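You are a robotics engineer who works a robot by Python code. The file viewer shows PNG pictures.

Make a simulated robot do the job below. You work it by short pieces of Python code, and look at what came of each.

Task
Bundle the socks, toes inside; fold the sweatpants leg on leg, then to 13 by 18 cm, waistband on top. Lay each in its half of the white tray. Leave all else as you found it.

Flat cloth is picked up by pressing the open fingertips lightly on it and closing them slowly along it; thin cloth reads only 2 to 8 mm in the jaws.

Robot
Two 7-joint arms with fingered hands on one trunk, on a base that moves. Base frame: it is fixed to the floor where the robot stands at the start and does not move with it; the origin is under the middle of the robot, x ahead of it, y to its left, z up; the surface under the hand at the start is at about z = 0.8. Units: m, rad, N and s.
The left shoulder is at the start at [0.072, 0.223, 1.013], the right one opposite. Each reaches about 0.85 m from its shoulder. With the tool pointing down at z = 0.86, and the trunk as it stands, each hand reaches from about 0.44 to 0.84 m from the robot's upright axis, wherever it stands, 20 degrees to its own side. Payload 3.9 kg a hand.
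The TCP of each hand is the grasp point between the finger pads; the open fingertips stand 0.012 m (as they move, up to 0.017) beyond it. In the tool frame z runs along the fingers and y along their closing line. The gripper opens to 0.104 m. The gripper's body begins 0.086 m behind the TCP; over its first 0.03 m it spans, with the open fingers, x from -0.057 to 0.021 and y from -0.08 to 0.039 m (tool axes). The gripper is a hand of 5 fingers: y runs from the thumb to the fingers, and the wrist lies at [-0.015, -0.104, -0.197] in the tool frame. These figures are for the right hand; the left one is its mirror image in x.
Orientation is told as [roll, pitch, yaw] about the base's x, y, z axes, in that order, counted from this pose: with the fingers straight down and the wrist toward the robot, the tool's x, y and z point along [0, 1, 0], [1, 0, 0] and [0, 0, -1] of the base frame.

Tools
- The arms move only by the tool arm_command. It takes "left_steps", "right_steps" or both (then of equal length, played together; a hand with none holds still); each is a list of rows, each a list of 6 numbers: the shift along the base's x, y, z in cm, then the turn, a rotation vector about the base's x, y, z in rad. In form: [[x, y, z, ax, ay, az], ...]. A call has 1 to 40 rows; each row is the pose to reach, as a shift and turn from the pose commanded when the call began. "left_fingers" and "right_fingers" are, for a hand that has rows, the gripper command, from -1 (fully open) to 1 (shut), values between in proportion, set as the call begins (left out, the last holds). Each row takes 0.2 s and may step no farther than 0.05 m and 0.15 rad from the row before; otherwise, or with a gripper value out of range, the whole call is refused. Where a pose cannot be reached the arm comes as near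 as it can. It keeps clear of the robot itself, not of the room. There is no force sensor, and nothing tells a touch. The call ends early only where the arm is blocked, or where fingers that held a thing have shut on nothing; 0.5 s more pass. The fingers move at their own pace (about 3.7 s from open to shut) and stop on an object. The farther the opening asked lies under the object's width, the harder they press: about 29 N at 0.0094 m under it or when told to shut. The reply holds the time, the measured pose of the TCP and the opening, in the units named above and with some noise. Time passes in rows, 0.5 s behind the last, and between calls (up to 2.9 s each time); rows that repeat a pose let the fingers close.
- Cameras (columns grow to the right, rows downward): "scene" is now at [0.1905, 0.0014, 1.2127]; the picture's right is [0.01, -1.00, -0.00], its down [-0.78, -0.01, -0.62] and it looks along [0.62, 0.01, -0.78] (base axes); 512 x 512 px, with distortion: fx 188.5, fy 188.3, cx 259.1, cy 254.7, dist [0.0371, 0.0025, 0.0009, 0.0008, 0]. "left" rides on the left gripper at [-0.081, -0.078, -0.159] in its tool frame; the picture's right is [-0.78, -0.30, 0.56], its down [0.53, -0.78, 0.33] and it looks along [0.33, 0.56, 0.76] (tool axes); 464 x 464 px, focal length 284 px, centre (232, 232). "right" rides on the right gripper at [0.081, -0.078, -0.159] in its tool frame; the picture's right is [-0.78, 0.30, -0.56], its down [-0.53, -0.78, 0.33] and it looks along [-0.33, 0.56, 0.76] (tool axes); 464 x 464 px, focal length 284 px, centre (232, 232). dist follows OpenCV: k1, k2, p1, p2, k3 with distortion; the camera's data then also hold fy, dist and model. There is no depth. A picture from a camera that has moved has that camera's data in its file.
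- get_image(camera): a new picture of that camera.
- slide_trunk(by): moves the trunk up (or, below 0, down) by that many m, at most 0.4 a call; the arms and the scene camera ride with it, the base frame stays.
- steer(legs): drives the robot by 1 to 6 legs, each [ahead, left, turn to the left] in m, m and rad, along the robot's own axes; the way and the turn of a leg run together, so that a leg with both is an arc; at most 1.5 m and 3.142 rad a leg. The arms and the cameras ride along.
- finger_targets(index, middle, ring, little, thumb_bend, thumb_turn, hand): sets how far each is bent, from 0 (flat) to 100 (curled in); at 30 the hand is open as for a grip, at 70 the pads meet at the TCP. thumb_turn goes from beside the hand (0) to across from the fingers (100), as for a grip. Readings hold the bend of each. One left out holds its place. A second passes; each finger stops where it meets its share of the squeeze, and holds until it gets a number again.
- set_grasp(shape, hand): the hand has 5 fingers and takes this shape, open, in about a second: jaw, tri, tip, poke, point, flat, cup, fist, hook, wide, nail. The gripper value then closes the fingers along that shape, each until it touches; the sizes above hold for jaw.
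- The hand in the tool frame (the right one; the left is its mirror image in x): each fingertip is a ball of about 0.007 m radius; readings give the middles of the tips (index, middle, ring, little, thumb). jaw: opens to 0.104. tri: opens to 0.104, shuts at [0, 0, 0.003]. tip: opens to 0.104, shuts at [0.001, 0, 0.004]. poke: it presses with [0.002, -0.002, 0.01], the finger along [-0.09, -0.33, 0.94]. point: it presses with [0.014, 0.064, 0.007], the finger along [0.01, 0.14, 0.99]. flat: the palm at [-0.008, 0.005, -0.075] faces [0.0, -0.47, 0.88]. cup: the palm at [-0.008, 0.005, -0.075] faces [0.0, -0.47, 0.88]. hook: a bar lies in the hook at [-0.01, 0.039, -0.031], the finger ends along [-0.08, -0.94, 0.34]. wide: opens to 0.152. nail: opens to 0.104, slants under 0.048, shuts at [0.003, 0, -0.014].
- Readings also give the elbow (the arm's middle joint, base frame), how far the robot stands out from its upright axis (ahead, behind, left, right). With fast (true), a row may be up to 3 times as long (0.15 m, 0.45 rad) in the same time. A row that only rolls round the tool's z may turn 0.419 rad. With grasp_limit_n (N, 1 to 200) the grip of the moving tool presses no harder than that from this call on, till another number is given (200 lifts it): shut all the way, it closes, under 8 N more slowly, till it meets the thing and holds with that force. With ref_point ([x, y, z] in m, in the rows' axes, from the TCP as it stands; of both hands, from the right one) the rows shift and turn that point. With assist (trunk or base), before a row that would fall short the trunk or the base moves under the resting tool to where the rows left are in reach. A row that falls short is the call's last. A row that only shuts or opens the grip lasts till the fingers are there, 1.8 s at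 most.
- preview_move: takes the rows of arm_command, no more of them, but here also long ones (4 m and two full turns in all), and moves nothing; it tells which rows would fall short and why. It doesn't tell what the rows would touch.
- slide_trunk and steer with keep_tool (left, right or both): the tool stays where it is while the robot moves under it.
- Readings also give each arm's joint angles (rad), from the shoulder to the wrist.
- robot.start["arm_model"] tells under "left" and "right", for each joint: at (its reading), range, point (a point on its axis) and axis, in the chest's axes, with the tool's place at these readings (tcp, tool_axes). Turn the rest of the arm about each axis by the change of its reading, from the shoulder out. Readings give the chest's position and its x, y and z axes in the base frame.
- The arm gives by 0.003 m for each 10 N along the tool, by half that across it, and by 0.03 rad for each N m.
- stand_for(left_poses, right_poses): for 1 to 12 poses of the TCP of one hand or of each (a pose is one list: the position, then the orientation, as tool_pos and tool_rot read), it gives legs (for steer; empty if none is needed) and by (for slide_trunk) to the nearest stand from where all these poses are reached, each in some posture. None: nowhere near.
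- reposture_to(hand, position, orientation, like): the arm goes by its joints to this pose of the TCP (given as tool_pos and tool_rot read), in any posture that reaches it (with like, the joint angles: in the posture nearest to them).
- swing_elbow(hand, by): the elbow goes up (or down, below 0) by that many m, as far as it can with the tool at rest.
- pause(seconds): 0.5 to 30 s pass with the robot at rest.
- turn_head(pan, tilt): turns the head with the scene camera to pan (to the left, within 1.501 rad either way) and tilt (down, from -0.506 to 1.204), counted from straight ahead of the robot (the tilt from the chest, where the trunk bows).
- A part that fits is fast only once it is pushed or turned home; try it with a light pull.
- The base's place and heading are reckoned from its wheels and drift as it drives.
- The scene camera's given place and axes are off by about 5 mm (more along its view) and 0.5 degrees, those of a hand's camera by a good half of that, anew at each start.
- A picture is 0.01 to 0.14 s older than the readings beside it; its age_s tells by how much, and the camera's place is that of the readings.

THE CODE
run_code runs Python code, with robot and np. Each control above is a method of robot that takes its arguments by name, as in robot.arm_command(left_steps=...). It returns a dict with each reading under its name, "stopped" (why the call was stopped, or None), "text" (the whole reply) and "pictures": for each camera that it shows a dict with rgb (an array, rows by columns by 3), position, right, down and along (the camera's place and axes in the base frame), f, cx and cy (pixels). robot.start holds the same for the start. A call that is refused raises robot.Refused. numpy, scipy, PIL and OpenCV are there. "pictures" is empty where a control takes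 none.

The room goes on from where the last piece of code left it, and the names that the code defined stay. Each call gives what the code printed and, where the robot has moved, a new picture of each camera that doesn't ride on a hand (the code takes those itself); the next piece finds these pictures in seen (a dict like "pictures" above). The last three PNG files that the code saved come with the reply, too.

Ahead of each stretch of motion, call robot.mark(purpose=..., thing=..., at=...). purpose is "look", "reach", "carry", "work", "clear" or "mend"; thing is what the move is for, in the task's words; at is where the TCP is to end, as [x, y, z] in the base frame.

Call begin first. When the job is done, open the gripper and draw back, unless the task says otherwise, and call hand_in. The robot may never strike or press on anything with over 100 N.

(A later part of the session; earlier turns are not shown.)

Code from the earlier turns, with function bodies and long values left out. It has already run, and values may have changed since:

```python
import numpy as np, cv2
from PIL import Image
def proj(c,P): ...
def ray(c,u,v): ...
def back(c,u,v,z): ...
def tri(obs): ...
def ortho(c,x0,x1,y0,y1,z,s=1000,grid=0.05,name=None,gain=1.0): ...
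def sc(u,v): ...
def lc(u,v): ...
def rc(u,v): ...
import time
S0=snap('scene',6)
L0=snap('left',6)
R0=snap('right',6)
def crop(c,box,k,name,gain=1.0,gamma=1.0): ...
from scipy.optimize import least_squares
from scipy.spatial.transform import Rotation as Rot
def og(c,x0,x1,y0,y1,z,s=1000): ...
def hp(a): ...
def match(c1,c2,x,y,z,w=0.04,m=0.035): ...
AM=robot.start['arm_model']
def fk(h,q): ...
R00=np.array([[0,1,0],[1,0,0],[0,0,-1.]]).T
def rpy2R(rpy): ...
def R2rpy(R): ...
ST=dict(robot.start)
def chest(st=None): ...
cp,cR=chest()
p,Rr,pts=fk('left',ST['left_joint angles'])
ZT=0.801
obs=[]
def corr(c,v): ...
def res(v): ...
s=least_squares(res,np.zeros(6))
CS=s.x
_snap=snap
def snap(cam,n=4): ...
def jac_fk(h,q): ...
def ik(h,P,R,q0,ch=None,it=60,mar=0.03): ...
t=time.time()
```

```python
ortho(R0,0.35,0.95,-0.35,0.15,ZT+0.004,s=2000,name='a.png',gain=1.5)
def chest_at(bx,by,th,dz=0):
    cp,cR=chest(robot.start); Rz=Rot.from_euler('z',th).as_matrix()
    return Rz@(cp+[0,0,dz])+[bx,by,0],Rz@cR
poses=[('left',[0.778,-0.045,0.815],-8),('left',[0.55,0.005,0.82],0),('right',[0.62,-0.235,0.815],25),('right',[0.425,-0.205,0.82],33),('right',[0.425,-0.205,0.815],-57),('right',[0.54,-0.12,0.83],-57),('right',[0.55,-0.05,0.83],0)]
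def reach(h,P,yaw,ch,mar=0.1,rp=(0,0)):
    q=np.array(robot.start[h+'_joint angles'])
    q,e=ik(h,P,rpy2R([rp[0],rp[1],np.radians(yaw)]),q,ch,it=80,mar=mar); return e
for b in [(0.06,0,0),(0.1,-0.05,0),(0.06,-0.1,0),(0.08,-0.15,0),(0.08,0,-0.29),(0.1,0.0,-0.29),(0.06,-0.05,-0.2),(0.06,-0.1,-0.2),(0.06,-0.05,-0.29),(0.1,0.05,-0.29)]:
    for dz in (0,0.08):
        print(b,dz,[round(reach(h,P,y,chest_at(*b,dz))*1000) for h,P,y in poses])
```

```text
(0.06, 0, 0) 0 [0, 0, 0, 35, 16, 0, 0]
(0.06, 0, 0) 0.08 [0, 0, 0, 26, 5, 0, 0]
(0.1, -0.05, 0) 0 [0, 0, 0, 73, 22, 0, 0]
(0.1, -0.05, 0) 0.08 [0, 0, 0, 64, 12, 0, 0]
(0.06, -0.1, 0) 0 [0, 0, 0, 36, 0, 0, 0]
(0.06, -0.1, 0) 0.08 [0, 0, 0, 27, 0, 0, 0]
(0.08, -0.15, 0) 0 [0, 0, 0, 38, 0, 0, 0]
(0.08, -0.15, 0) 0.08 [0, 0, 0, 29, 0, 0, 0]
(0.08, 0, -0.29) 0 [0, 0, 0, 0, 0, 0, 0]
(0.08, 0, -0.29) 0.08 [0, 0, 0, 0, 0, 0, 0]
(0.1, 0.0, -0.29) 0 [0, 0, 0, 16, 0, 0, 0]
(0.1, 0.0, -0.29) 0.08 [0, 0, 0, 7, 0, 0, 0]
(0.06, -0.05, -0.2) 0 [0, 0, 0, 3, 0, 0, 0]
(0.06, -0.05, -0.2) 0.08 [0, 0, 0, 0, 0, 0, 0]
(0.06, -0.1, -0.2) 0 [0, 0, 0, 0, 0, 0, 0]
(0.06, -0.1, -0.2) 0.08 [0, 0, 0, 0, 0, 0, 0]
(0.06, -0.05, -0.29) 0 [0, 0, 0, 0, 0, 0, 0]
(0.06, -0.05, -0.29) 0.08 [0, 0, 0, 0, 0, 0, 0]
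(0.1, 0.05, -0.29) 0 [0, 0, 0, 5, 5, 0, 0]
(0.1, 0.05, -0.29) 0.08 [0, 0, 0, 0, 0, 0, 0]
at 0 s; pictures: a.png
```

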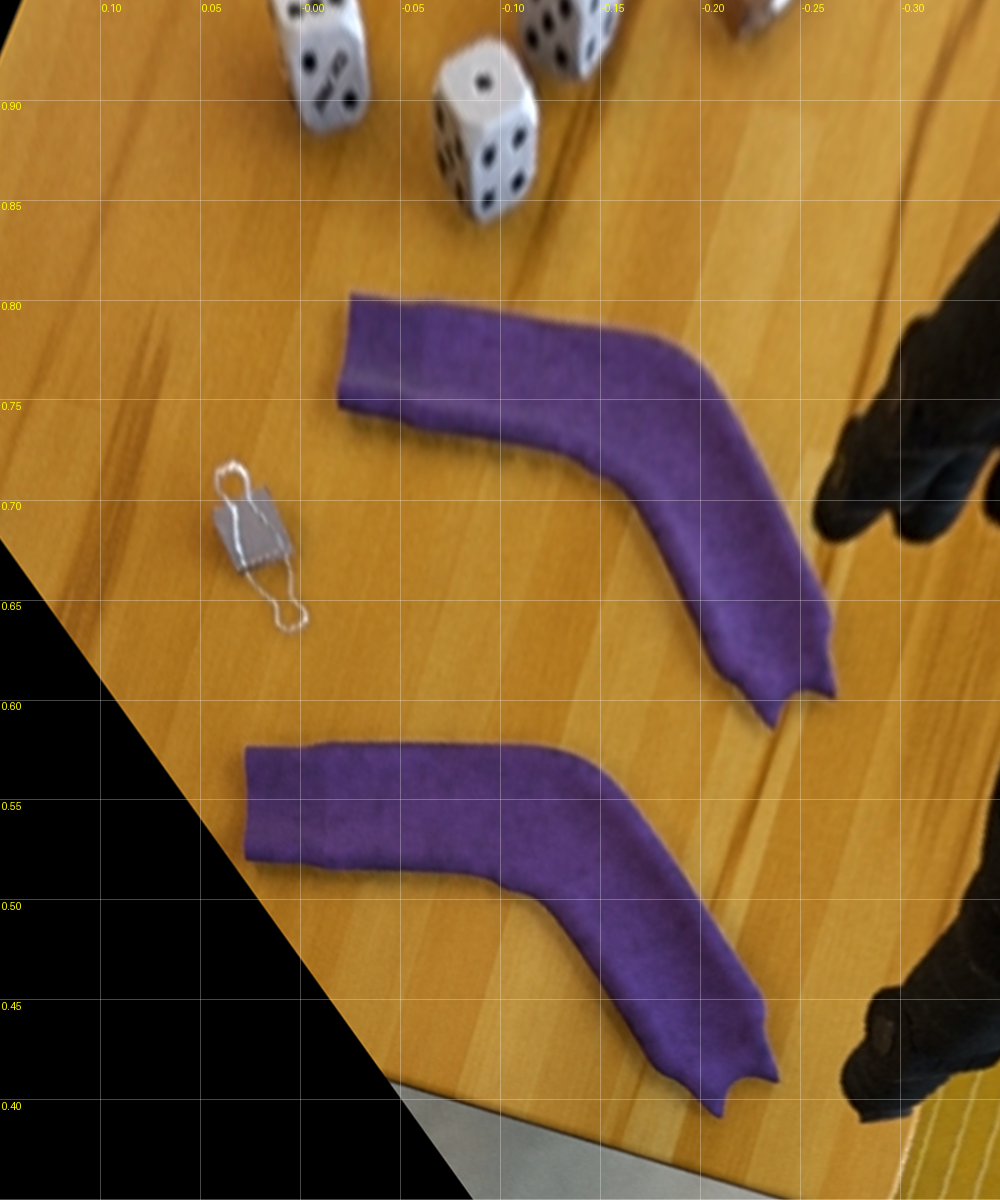

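```python
from scipy.spatial.transform import Slerp
from scipy.interpolate import PchipInterpolator
CMD={}
def upd(r,sync=False):
    for k,v in r.items():
        if k not in('pictures','text','stopped'): ST[k]=v
    if sync:
        for h in('left','right'): CMD[h]=(np.array(ST[h+'_tool_pos']),rpy2R(ST[h+'_tool_rot']))
upd(robot.start,True)
def RR(o):
    if np.isscalar(o): return rpy2R([0,0,np.radians(o)])
    o=np.asarray(o,float)
    return o if o.shape==(3,3) else rpy2R(np.radians(o))
def g(w): return float(np.clip(1-w/0.052,-1,1))
def plan(left=None,right=None,v=0.035,w=0.12,hold=0,pre=0,ease=True):
    """waypoints (P,orient[,speed]) ; smooth monotone spline through them; both hands share timing"""
    W={h:x for h,x in(('left',left),('right',right)) if x}
    n=len(next(iter(W.values()))); K={}; seg=np.zeros(n)
    for h,x in W.items():
        P0,Rc=CMD[h]; k=[np.zeros(6)]; Rp=Rc; Pp=P0
        for i,wp in enumerate(x):
            P=np.array(wp[0],float); R=Rp if wp[1] is None else RR(wp[1]); vv=wp[2] if len(wp)>2 else v
            rv=Rot.from_matrix(R@Rc.T).as_rotvec()
            a=np.linalg.norm(rv)
            if a>1e-6:
                alt=rv*(a-2*np.pi)/a
                if np.linalg.norm(alt-k[-1][3:])<np.linalg.norm(rv-k[-1][3:]): rv=alt
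            k.append(np.r_[P-P0,rv])
            seg[i]=max(seg[i],np.linalg.norm(P-Pp)/vv,Rot.from_matrix(R@Rp.T).magnitude()/w,0.3); Rp=R; Pp=P
        K[h]=np.array(k)
    T=np.r_[0,np.cumsum(seg)]; N=int(np.ceil(T[-1]))+(1 if ease else 0)
    while True:
        s=np.arange(1,N+1)/N
        if ease and N>=3:
            vel=np.ones(N); vel[0]=vel[-1]=0.5; s=np.cumsum(vel)/vel.sum()
        rows={h:(PchipInterpolator(T,k)(s*T[-1]) if n>1 else np.outer(s,k[1])) for h,k in K.items()}
        ok=True
        for r in rows.values():
            d=np.diff(np.vstack([np.zeros(6),r]),axis=0)
            if np.linalg.norm(d[:,:3],axis=1).max()>0.0485 or np.linalg.norm(d[:,3:],axis=1).max()>0.146: ok=False
        if ok: break
        N+=1
    out={}
    for h,r in rows.items():
        r=np.vstack([np.zeros((pre,6)),r]+[r[-1:]]*hold).copy(); r[:,:3]*=100; out[h+'_steps']=np.round(r,4).tolist()
    return out
def show(r=None):
    for h in('left','right'):
        print(h,np.round(ST[h+'_tool_pos'],4),np.round(np.degrees(ST[h+'_tool_rot']),1),'w',ST[h+'_width'],'err',np.round((np.array(ST[h+'_tool_pos'])-CMD[h][0])*1000,1),'q',np.round(ST[h+'_joint angles'],2))
    print('clock',ST['clock'],'stopped',r and r['stopped'],'base',ST['robot x, y, heading'],'chest',ST['chest position'])
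def send(a,lf=None,rf=None,quiet=False,**kw):
    a=dict(a)
    if lf is not None: a['left_fingers']=g(lf)
    if rf is not None: a['right_fingers']=g(rf)
    r=robot.arm_command(**a,**kw); upd(r)
    for h in('left','right'):
        if h+'_steps' in a:
            l=np.array(a[h+'_steps'][-1]); CMD[h]=(CMD[h][0]+l[:3]/100,Rot.from_rotvec(l[3:]).as_matrix()@CMD[h][1])
    if r['stopped']: print('STOPPED',r['text']); upd(r,True)
    if not quiet: show(r)
    return r
def move(left=None,right=None,lf=None,rf=None,v=0.035,w=0.12,hold=0,pre=0,ease=True,quiet=False,**kw):
    return send(plan(left,right,v,w,hold,pre,ease),lf,rf,quiet,**kw)
def prev(left=None,right=None,**kw):
    a=plan(left,right,**kw); r=robot.preview_move(**a); print(len(next(iter(a.values()))),'rows:',r['text']); return r
robot.mark(purpose='reach',thing='socks',at=[0.62,-0.235,0.9])
r=robot.steer(legs=[[0.075,-0.02,-0.26]]); upd(r,True); print(r['text'])
S1=snap('scene'); L1=snap('left'); R1=snap('right')
ortho(S1,0.35,0.95,-0.35,0.15,ZT+0.004,s=2000,name='a.png')
ortho(L1,0.35,0.95,-0.2,0.45,ZT+0.004,s=1500,name='b.png',gain=1.2)
ortho(R1,0.35,0.95,-0.35,0.15,ZT+0.004,s=2000,name='c.png',gain=1.5)
```

```text
clock: 1.7
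left_tool_pos: [0.6652, 0.0483, 0.9679]
left_tool_rot: [0.0, 0.003, -0.257]
left_width: 0.1037
left_shape: jaw
left_bend: [30.0, 30.0, 30.0, 30.0, 30.0, 97.0]
left_fingertips: [[-0.006, 0.0579, 0.0028], [0.0108, 0.0595, 0.0038], [0.0275, 0.0602, -0.0001], [0.0433, 0.0568, -0.0186], [0.0004, -0.059, 0.0019]]
left_joint angles: [1.766, 0.855, -1.025, 1.864, 1.168, -1.698, 0.869]
left_elbow: [0.477, 0.338, 1.018]
right_tool_pos: [0.4647, -0.3132, 1.0366]
right_tool_rot: [0.0, 0.004, -0.26]
right_width: 0.1037
right_shape: jaw
right_bend: [30.0, 30.0, 30.0, 30.0, 30.0, 97.0]
right_fingertips: [[0.0065, 0.0583, 0.0028], [-0.0109, 0.0589, 0.0039], [-0.0279, 0.0591, 0.0003], [-0.0432, 0.0569, -0.0185], [-0.0002, -0.0586, 0.0022]]
right_joint angles: [2.306, 0.867, -1.372, 2.07, -1.599, 1.698, -1.95]
right_elbow: [0.21, -0.542, 1.128]
trunk travel left (down, up): [-0.142, 0.249]
robot x, y, heading: [0.0731, -0.0281, -0.264]
stands out: [0.63, 0.43, 0.54, 0.53]
chest position: [0.1039, -0.0375, 1.0209]
chest axes: [[0.9424, -0.2509, -0.2214], [0.2573, 0.9663, 0.0001], [0.2139, -0.0571, 0.9752]]
head pan, tilt: [0.014, 0.674]
at 2 s; pictures: scene, a.png, b.png, c.png
```

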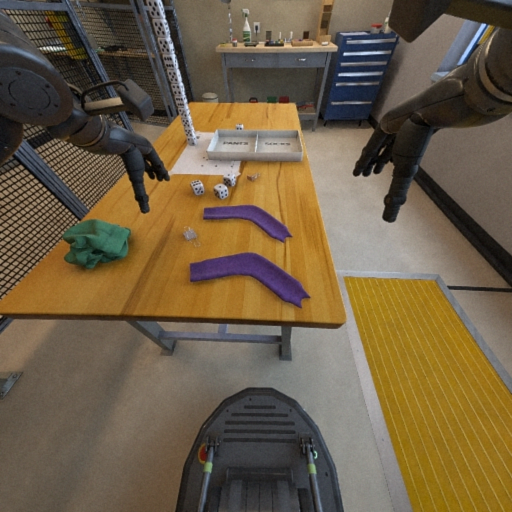

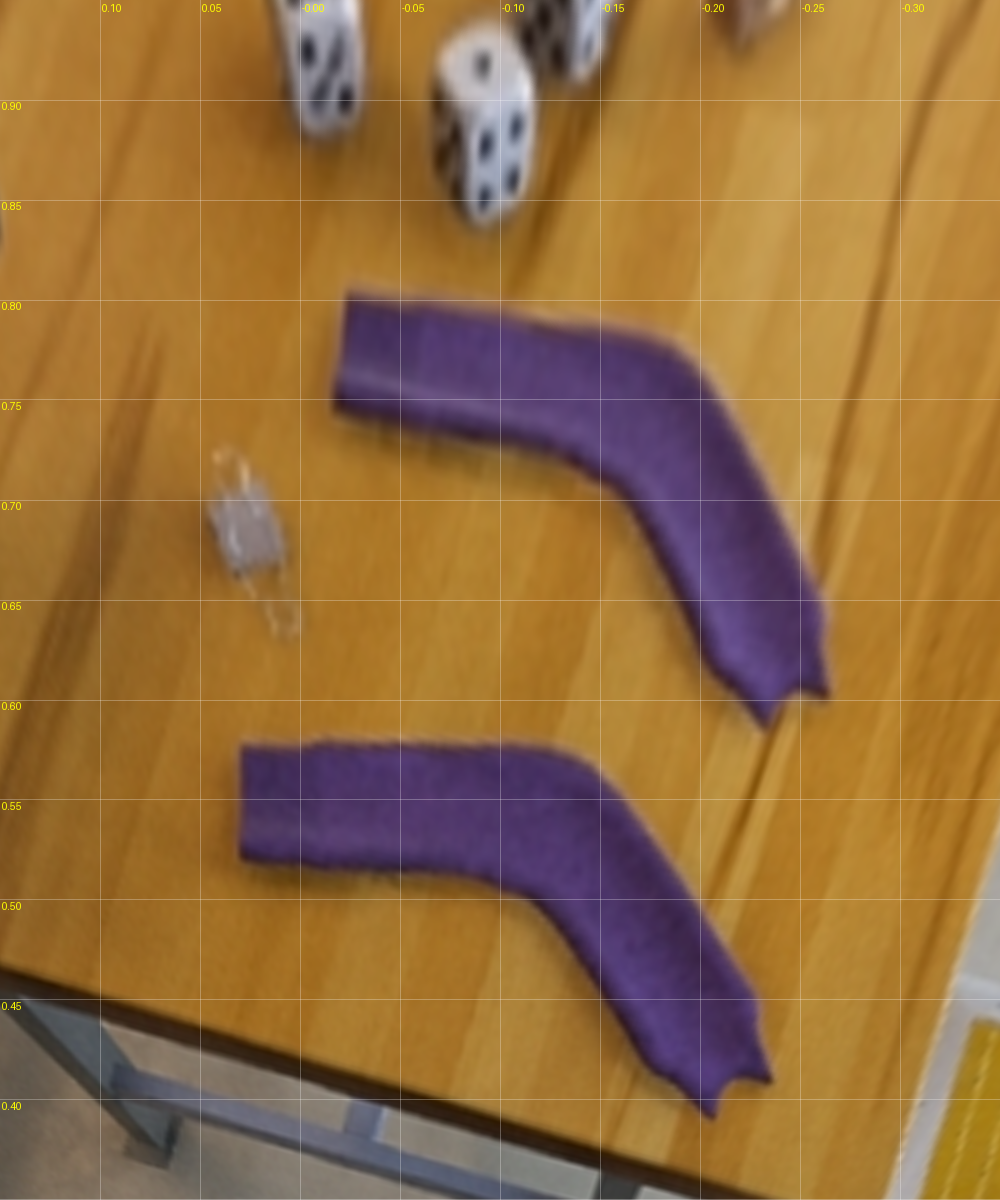

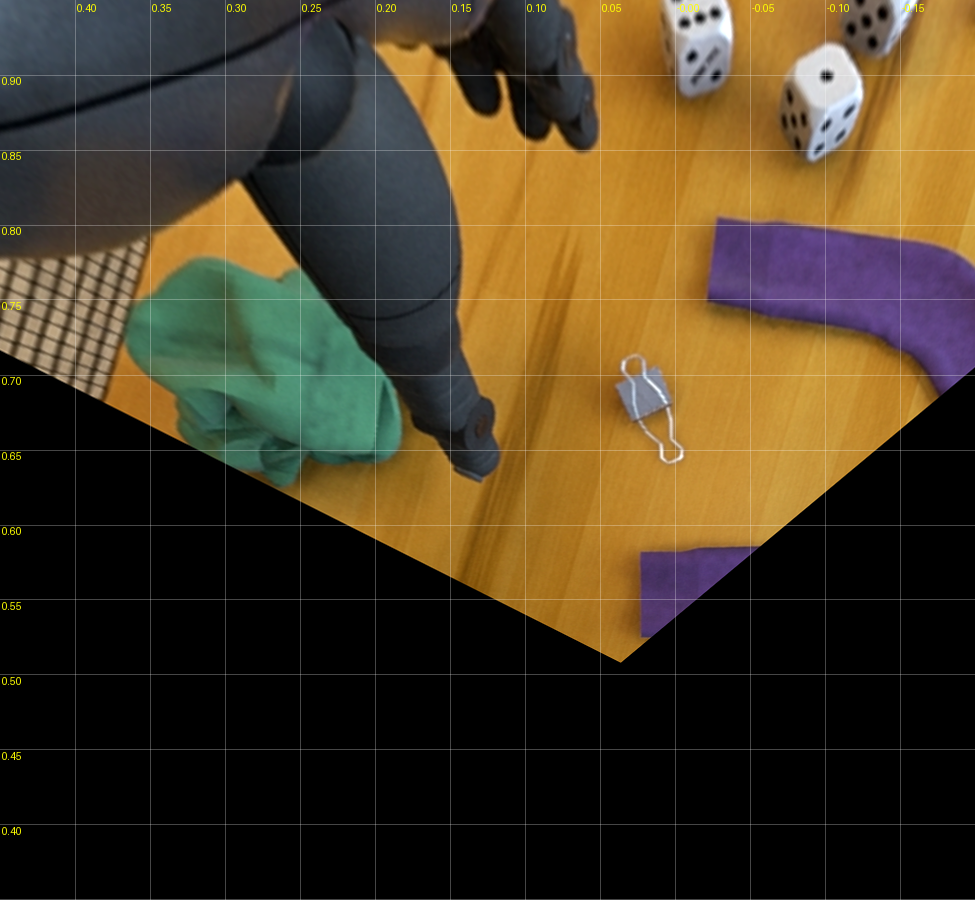

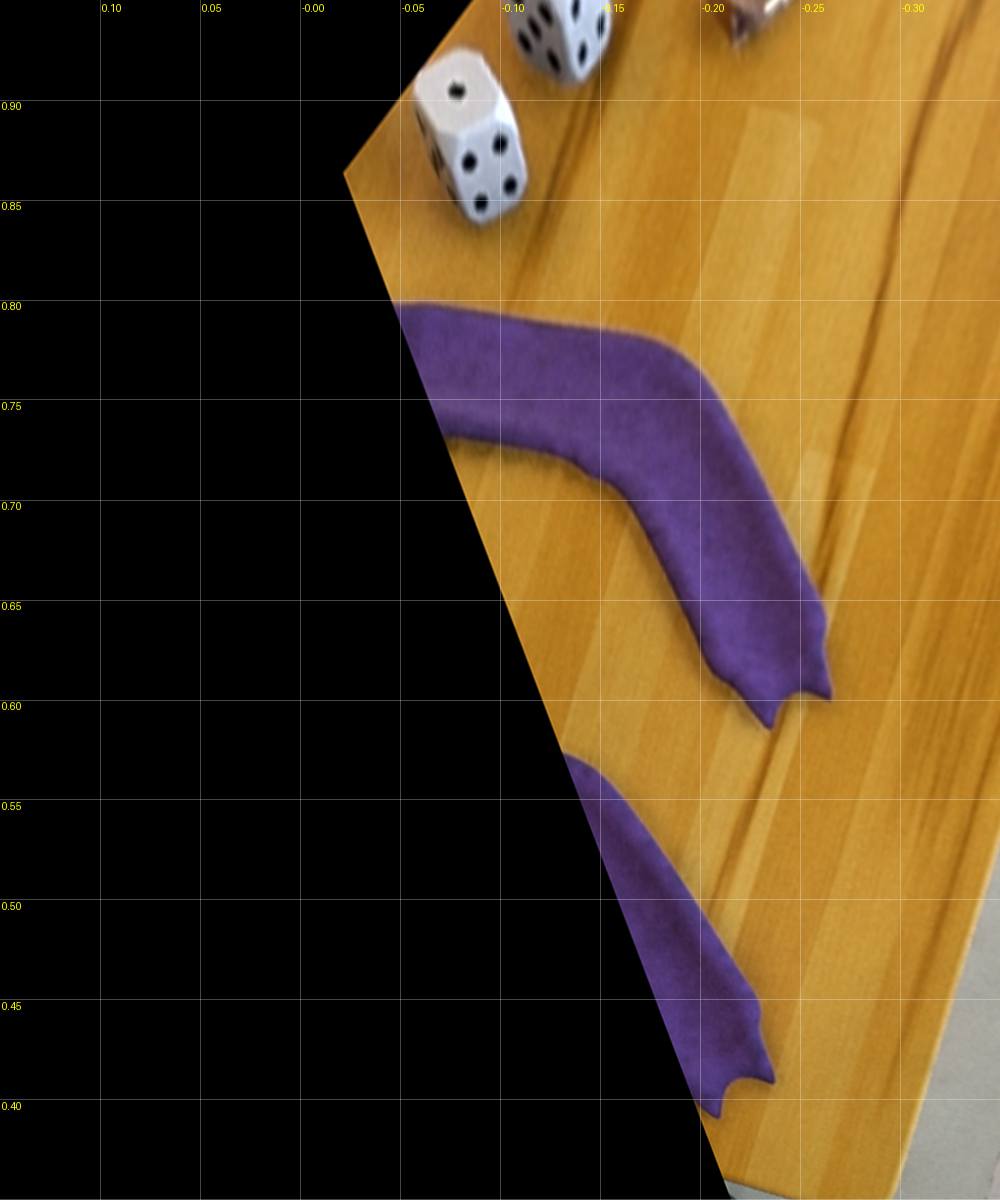

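```python
G1=np.array([0.773,-0.054]); G2=np.array([0.638,-0.228])
Lw=[([0.755,-0.035,0.90],-8),([*G1,0.835],-7)]
Rw=[([0.62,-0.238,0.91],20),([*G2,0.835],26)]
r=prev(Lw,Rw)
r=prev(Lw+[([*G1,0.815],-7),([0.72,-0.04,0.90],-4),([0.5475,-0.003,0.83],0)],Rw+[([*G2,0.815],26),([0.6,-0.21,0.90],30),([0.455,-0.19,0.83],33)],v=0.045)
```

```text
10 rows: every row is in reach
left fingertips at the last pose, as now bent (base frame): [[0.828, -0.067, 0.833], [0.831, -0.05, 0.832], [0.835, -0.033, 0.836], [0.833, -0.018, 0.855], [0.713, -0.046, 0.834]]
right fingertips at the last pose, as now bent (base frame): [[0.686, -0.197, 0.833], [0.694, -0.212, 0.832], [0.702, -0.227, 0.836], [0.707, -0.241, 0.855], [0.584, -0.253, 0.834]]
18 rows: every row is in reach
left fingertips at the last pose, as now bent (base frame): [[0.604, -0.008, 0.828], [0.605, 0.009, 0.827], [0.606, 0.026, 0.831], [0.603, 0.041, 0.85], [0.487, -0.003, 0.829]]
right fingertips at the last pose, as now bent (base frame): [[0.499, -0.153, 0.828], [0.509, -0.167, 0.827], [0.518, -0.181, 0.831], [0.525, -0.195, 0.85], [0.404, -0.222, 0.829]]
at 2 s; pictures: scene
```

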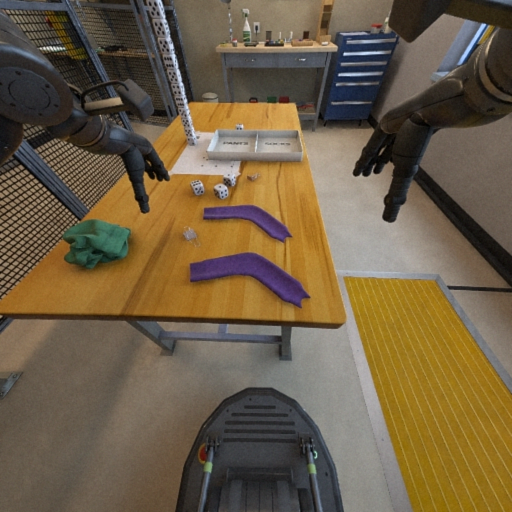

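```python
robot.mark(purpose='reach',thing='far sock',at=[*G2,0.819])
t=time.time()
r=move(Lw,Rw,lf=0.076,rf=0.046,v=0.032)
print(time.time()-t)
print(ST['left_fingertips'],ST['right_fingertips'])
def both(name='a.png',k=1.6,gl=1.2,gr=1.5,n=3):
    global LC,RC
    LC=snap('left',n); RC=snap('right',n)
    a=np.hstack([np.clip((LC['rgb']/255.)**0.85*gl,0,1),np.clip((RC['rgb']/255.)**0.85*gr,0,1)])
    im=Image.fromarray((a*255).astype(np.uint8)); im.resize((int(928*k),int(464*k)),Image.BICUBIC).save(name)
both(gl=1.1,gr=1.3)
```

```text
left [ 0.7717 -0.0534  0.8364] [-0.1  0.2 -6.8] w 0.0778 err [-1.3  0.6  1.4] q [ 1.62  0.5  -1.21  1.39  0.84 -1.43  0.96]
right [ 0.6367 -0.2279  0.8362] [ 0.   0.1 26. ] w 0.0468 err [-1.3  0.1  1.2] q [ 1.8   0.56 -1.52  1.61 -1.8   1.02 -2.74]
clock 5.1 stopped None base [0.0732, -0.0281, -0.264] chest [0.1044, -0.0374, 1.0216]
1.7692615985870361
[[-0.0058, 0.0453, 0.004], [0.012, 0.0451, 0.0037], [0.0275, 0.0457, 0.0007], [0.0421, 0.043, -0.0131], [0.0001, -0.0459, 0.003]] [[0.0059, 0.0297, 0.0037], [-0.0114, 0.0295, 0.0044], [-0.0271, 0.0312, 0.0004], [-0.0418, 0.0329, -0.0123], [-0.0004, -0.0305, 0.0027]]
at 5 s; pictures: scene, a.png
```

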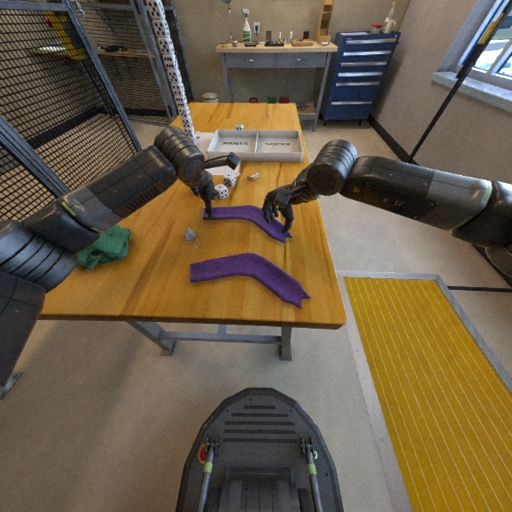

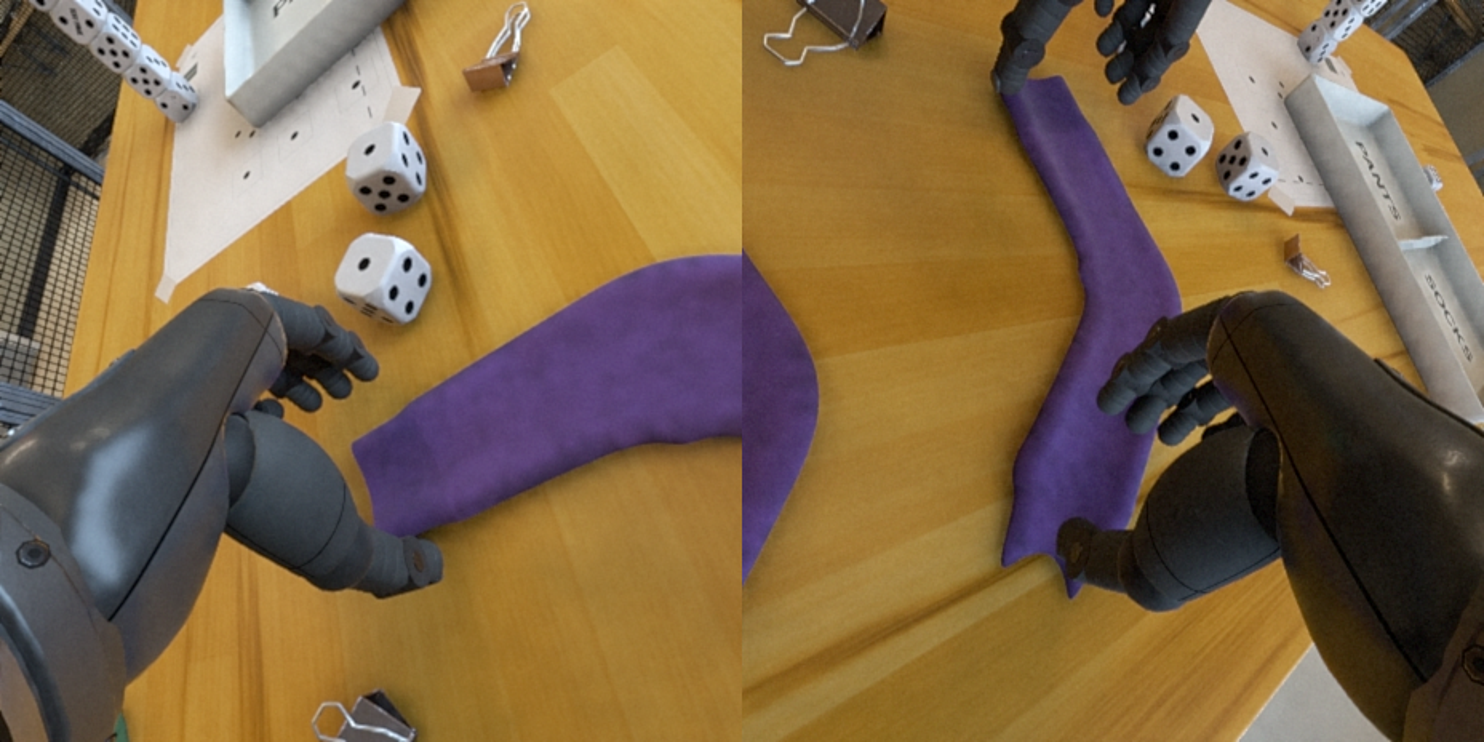

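```python
L2,R2=LC,RC
views={'L0':L0,'L1':L1,'L2':L2,'R0':R0,'R1':R1,'R2':R2}
def woodmask(a):
    hsv=cv2.cvtColor(a.astype(np.uint8),cv2.COLOR_RGB2HSV)
    return (hsv[...,0]>10)&(hsv[...,0]<28)&(hsv[...,1]>130)&(hsv[...,2]>55)
X0,X1,Y0,Y1=0.4,1.1,-0.45,0.4
O={k:og(c,X0,X1,Y0,Y1,ZT) for k,c in views.items()}
H={k:hp(a) for k,a in O.items()}; M={k:cv2.erode(woodmask(a).astype(np.uint8),np.ones((15,15))) for k,a in O.items()}
ms=[]; ks=list(views)
for i,a in enumerate(ks):
  for b in ks[i+1:]:
    for r0 in range(40,660,25):
      for c0 in range(40,810,25):
        w=22;m=12
        if not(M[a][r0-w:r0+w,c0-w:c0+w].all() and M[b][r0-w-5:r0+w+5,c0-w-5:c0+w+5].all()): continue
        T=H[a][r0-w:r0+w,c0-w:c0+w]; gy,gx=np.gradient(T); C=np.array([[(gy*gy).mean(),(gx*gy).mean()],[(gx*gy).mean(),(gx*gx).mean()]])
        rr=cv2.matchTemplate(H[b][r0-w-m:r0+w+m,c0-w-m:c0+w+m],T,cv2.TM_CCOEFF_NORMED); _,mx,_,loc=cv2.minMaxLoc(rr)
        if mx<0.85 or min(loc)==0 or max(loc)==2*m: continue
        j,ii=loc; sub=lambda p,q,s_:0.5*(p-s_)/(p-2*q+s_-1e-9)
        dr=ii-m+sub(rr[ii-1,j],rr[ii,j],rr[ii+1,j]); dc=j-m+sub(rr[ii,j-1],rr[ii,j],rr[ii,j+1])
        Pa=np.array([X1-r0/1000,Y1-c0/1000,ZT]); Pb=Pa-[dr/1000,dc/1000,0]
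        ev,V=np.linalg.eigh(C); Wt=np.diag([0.15+0.85*ev[0]/ev[1],1])@V.T
        ms.append((a,b,proj(views[a],Pa)[0],proj(views[b],Pb)[0],Wt))
print(len(ms))
def bk(c,uv,z):
    d=(uv[0]-c['cx'])/c['f']*c['right']+(uv[1]-c['cy'])/c['f']*c['down']+c['along']; return c['position']+d*(z-c['position'][2])/d[2]
def res(v):
    cs={k:corr(c,v[:6] if k[0]=='L' else v[6:12]) for k,c in views.items()}; out=[]
    def f(k,uv):
        P=bk(cs[k],uv,v[12])[:2]
        if k[1]=='0': P=P+v[13:15]+v[15]*np.array([-P[1],P[0]])
        return P
    for a,b,ua,ub,Wt in ms: out.append(Wt@(f(a,ua)-f(b,ub))/0.001)
    return np.concatenate(out+[v[:3]/.002,v[3:6]/.004,v[6:9]/.002,v[9:12]/.004,v[13:16]/.004])
s=least_squares(res,np.r_[np.zeros(12),ZT,0,0,0],loss='soft_l1'); print(np.round(s.x,4),np.sqrt(np.mean(s.fun**2)),np.round(np.sqrt(np.diag(np.linalg.inv(s.jac.T@s.jac))),4))
```

```text
159
[-2.000e-03  3.400e-03 -3.200e-03  1.900e-03  4.200e-03  7.700e-03
 -1.000e-04  2.000e-04  4.300e-03 -6.000e-04 -1.500e-03  3.100e-03
  7.977e-01 -6.000e-04  1.100e-03  3.000e-04] 0.5035202375316549 [0.0021 0.0017 0.0025 0.0025 0.003  0.003  0.0017 0.0015 0.0023 0.0025
 0.0024 0.0026 0.0032 0.0009 0.0011 0.0011]
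at 5 s; pictures: none, as the robot has not moved
```

```python
ZT=0.800
CL=s.x[:6].copy(); CR=s.x[6:12].copy()
def snap(cam,n=4):
    c=_snap(cam,n); c['raw']=dict(c)
    return corr(c,{'scene':CS,'left':CL*0.7,'right':CR*0.7}[cam])
r=move([([0.775,-0.055,0.8095],-7)],[([0.639,-0.228,0.8105],26)],v=0.012)
print(ST['left_fingertips'],ST['right_fingertips'],ST['left_bend'],ST['right_bend'])
both(gl=1.1,gr=1.3)
```

```text
left [ 0.7736 -0.0547  0.8115] [-0.1  0.1 -6.8] w 0.0775 err [-1.4  0.3  2. ] q [ 1.57  0.49 -1.22  1.38  0.8  -1.39  0.96]
right [ 0.6377 -0.2276  0.8129] [ 0.   0.  26.2] w 0.0468 err [-1.3  0.4  2.4] q [ 1.76  0.56 -1.53  1.61 -1.84  0.99 -2.74]
clock 6.2 stopped None base [0.0732, -0.0281, -0.264] chest [0.1043, -0.0374, 1.0216]
[[-0.0058, 0.0453, 0.004], [0.012, 0.0451, 0.0037], [0.0275, 0.0457, 0.0007], [0.0421, 0.043, -0.0131], [0.0001, -0.0459, 0.003]] [[0.0059, 0.0297, 0.0037], [-0.0109, 0.03, 0.0024], [-0.0271, 0.0312, 0.0004], [-0.0418, 0.0329, -0.0123], [-0.0004, -0.0305, 0.0027]] [41.0, 41.0, 41.0, 43.0, 40.0, 99.0] [53.0, 53.0, 52.0, 52.0, 51.0, 100.0]
at 6 s; pictures: scene, a.png
```

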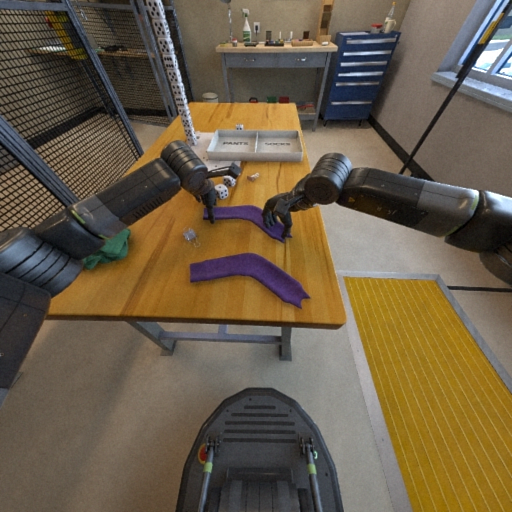

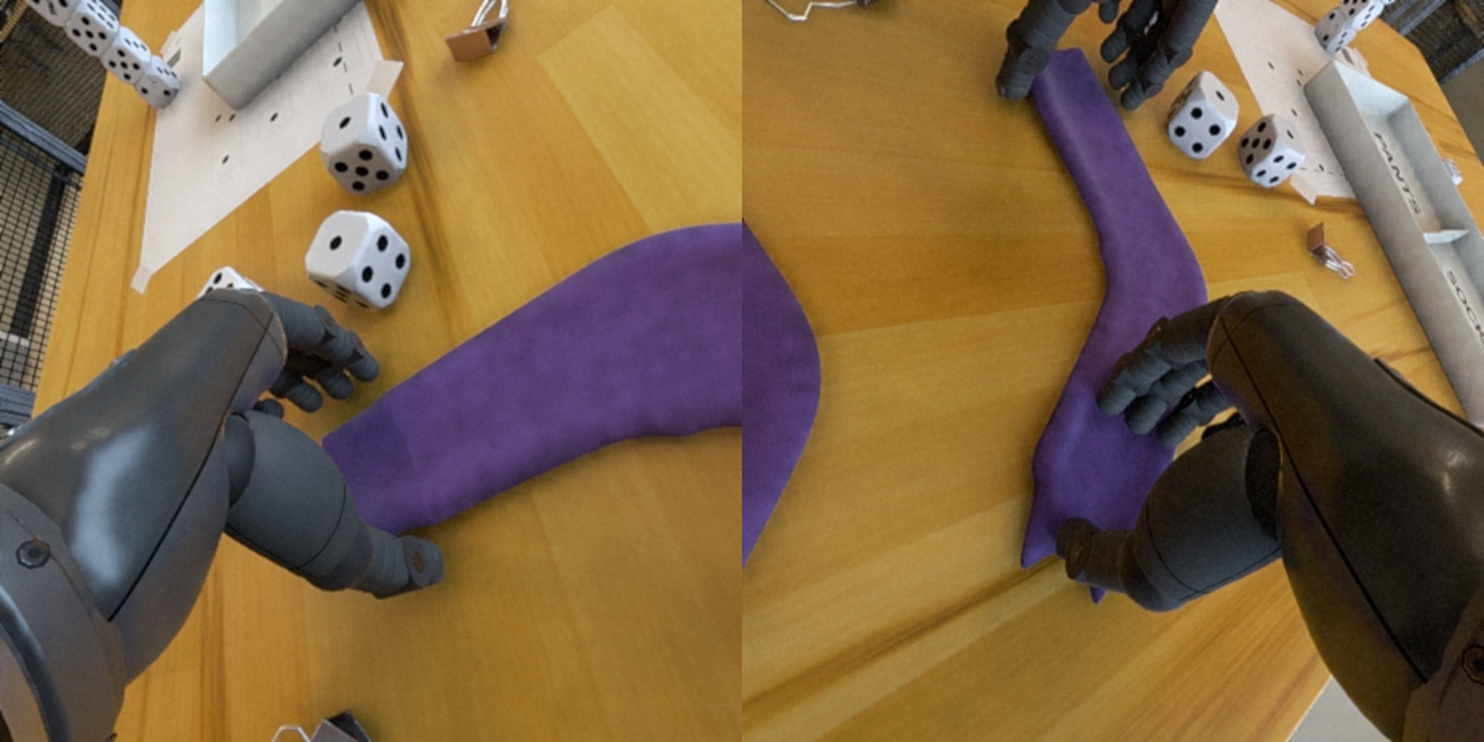

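```python
robot.mark(purpose='work',thing='far sock',at=[0.655,-0.22,0.811])
d=np.array([np.cos(np.radians(26)),np.sin(np.radians(26)),0])
rs=[list(d*1.8*min(1,i/8))+[0,0,0] for i in range(1,14)]
ls=[[0,0,0,0,0,0]]*13
r=send({'left_steps':ls,'right_steps':rs},lf=0,rf=0)
print(ST['left_fingertips'],ST['right_fingertips'],ST['left_bend'],ST['right_bend'])
both(gl=1.1,gr=1.3)
```

```text
left [ 0.7729 -0.0548  0.8125] [-0.1  0.2 -6.8] w 0.0 err [-2.1  0.2  3. ] q [ 1.57  0.49 -1.22  1.38  0.81 -1.39  0.96]
right [ 0.6535 -0.2197  0.8136] [-0.1  0.  26.2] w 0.0 err [-1.7  0.4  3.1] q [ 1.76  0.5  -1.53  1.53 -1.82  0.98 -2.77]
clock 9.3 stopped None base [0.0732, -0.0281, -0.264] chest [0.1034, -0.0372, 1.0217]
[[-0.0056, 0.0031, 0.0039], [0.0106, 0.0025, 0.0053], [0.0279, 0.001, 0.0012], [0.0435, 0.0432, -0.0118], [0.0005, -0.0146, 0.0049]] [[0.0071, 0.0055, 0.0049], [-0.0087, 0.0046, 0.0038], [-0.0271, 0.0002, 0.0013], [-0.0419, 0.0019, -0.0115], [0.0018, -0.005, 0.0043]] [70.0, 71.0, 71.0, 44.0, 68.0, 100.0] [68.0, 71.0, 72.0, 72.0, 70.0, 100.0]
at 12 s; pictures: scene, a.png
```

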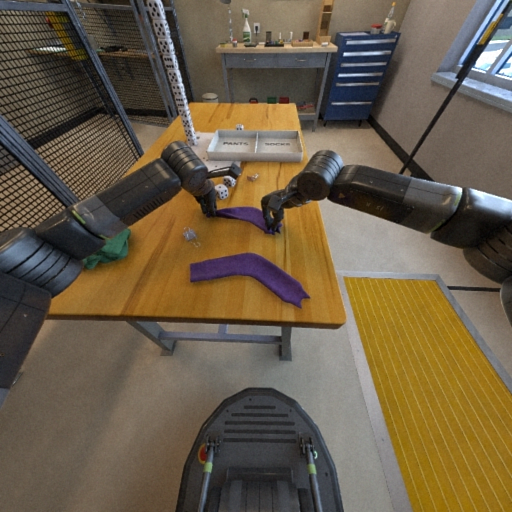

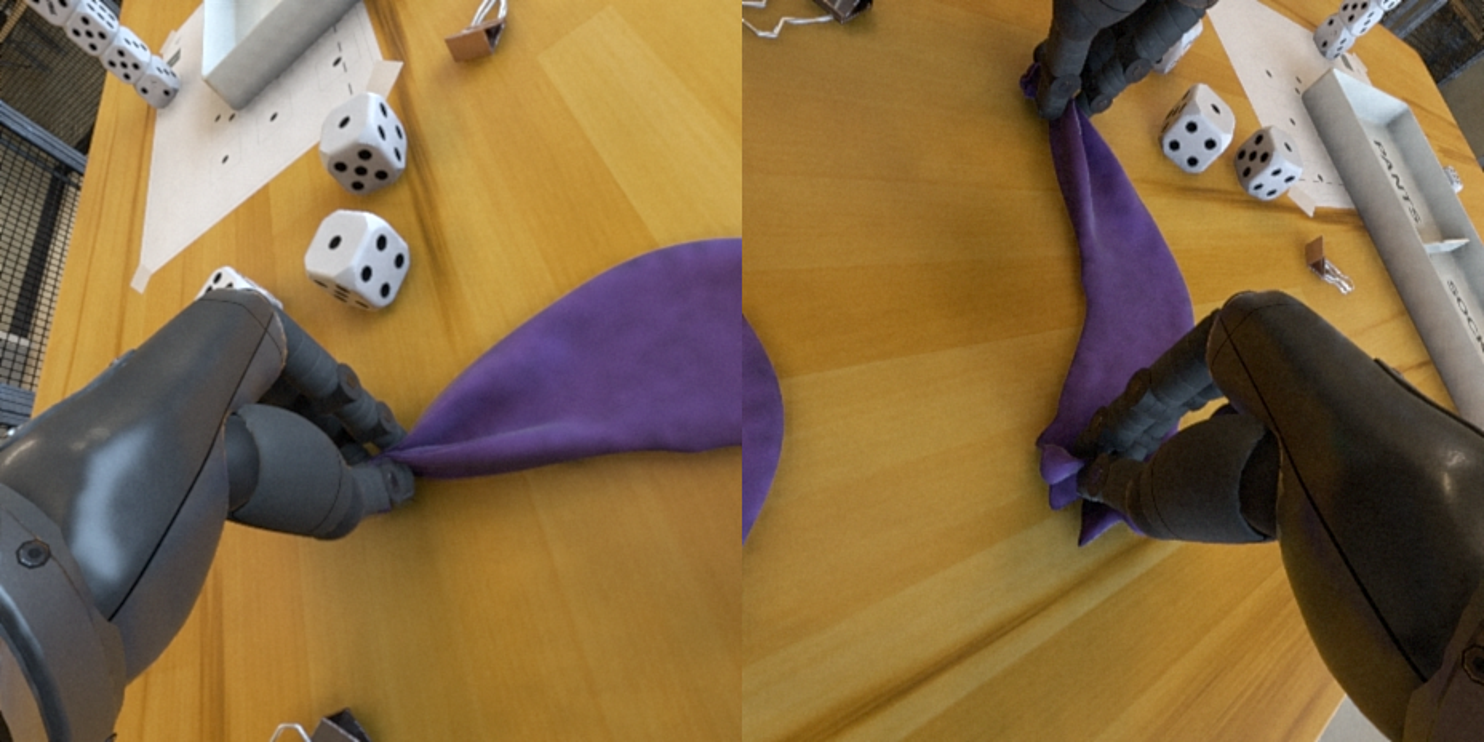

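```python
robot.mark(purpose='carry',thing='far sock',at=[0.456,-0.186,0.82])
r=move([([0.765,-0.054,0.85],-7,0.015),([0.70,-0.038,0.885],-4),([0.575,-0.012,0.875],0)],
       [([0.647,-0.219,0.85],26,0.015),([0.592,-0.208,0.885],29),([0.478,-0.194,0.875],33)],v=0.028)
both(gl=1.1,gr=1.3)
SC=snap('scene'); crop(SC,(150,180,350,340),5,'b.png')
```

```text
left [ 0.573  -0.0115  0.8768] [ 0.   0.1 -0.1] w 0.0 err [-2.   0.5  1.8] q [ 1.79  0.73 -1.34  2.2   1.05 -1.82  1.59]
right [ 0.4761 -0.1943  0.8767] [ 0.1 -0.1 32.9] w 0.0 err [-1.9 -0.3  1.7] q [ 1.88  0.78 -1.44  2.21 -1.79  1.16 -2.47]
clock 15.6 stopped None base [0.0732, -0.0281, -0.264] chest [0.1034, -0.0373, 1.0211]
at 16 s; pictures: scene, a.png, b.png
```

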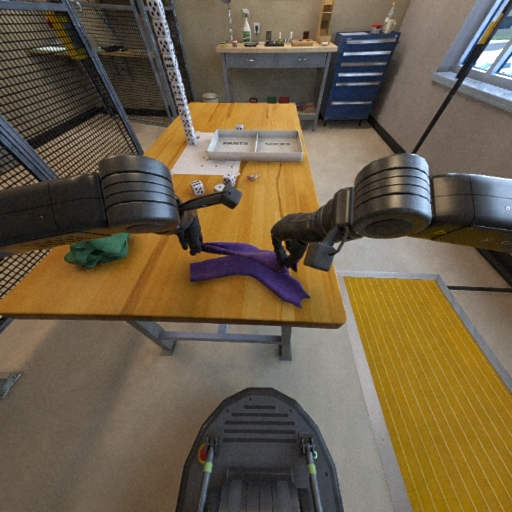

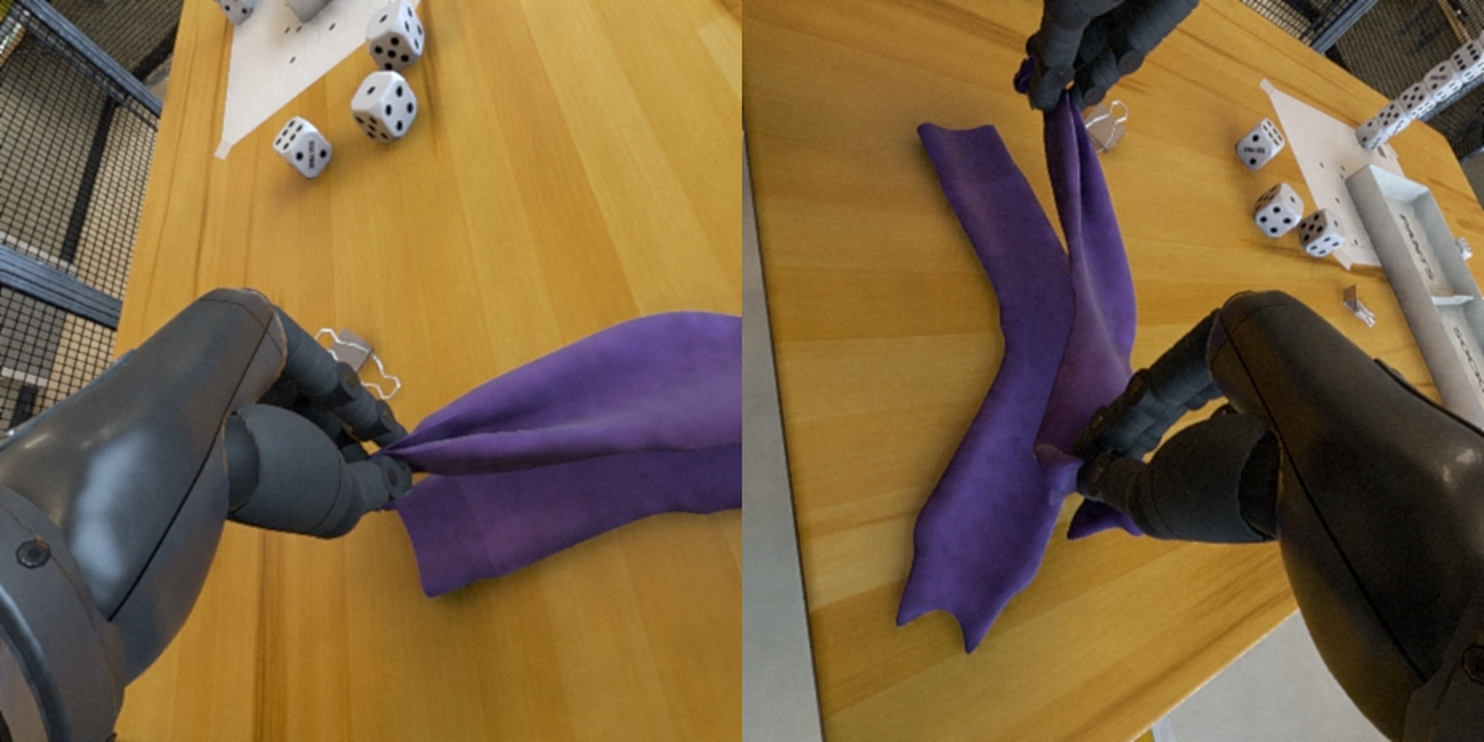

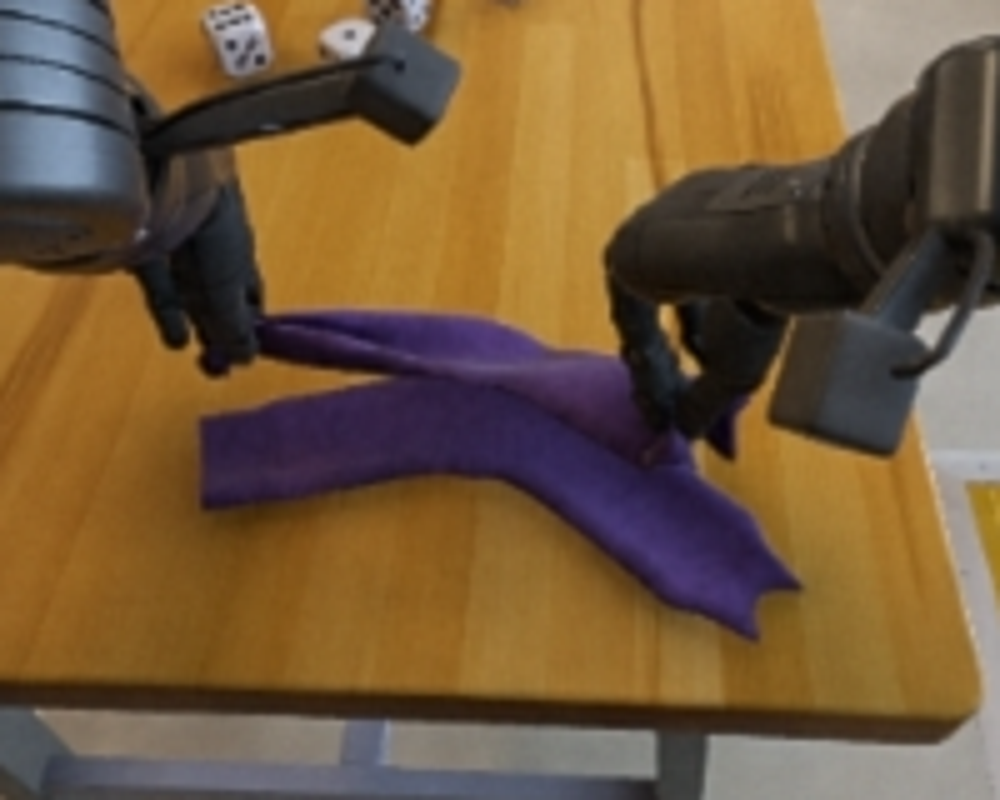

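```python
r=move([([0.560,-0.007,0.85],0),([0.552,-0.005,0.820],0)],
       [([0.465,-0.189,0.85],33),([0.457,-0.186,0.821],33)],v=0.014)
both(gl=1.1,gr=1.3)
SC=snap('scene'); crop(SC,(150,180,350,340),5,'b.png')
```

```text
left [ 0.5509 -0.0041  0.822 ] [ 0.   0.2 -0.2] w 0.0 err [-1.1  0.9  2. ] q [ 1.68  0.76 -1.41  2.3   0.92 -1.79  1.68]
right [ 0.4552 -0.1862  0.823 ] [ 0.1  0.  32.9] w 0.0 err [-1.8 -0.2  2. ] q [ 1.79  0.79 -1.53  2.31 -1.99  1.11 -2.36]
clock 17.3 stopped None base [0.0732, -0.0281, -0.264] chest [0.1035, -0.0372, 1.0208]
at 17 s; pictures: scene, a.png, b.png
```

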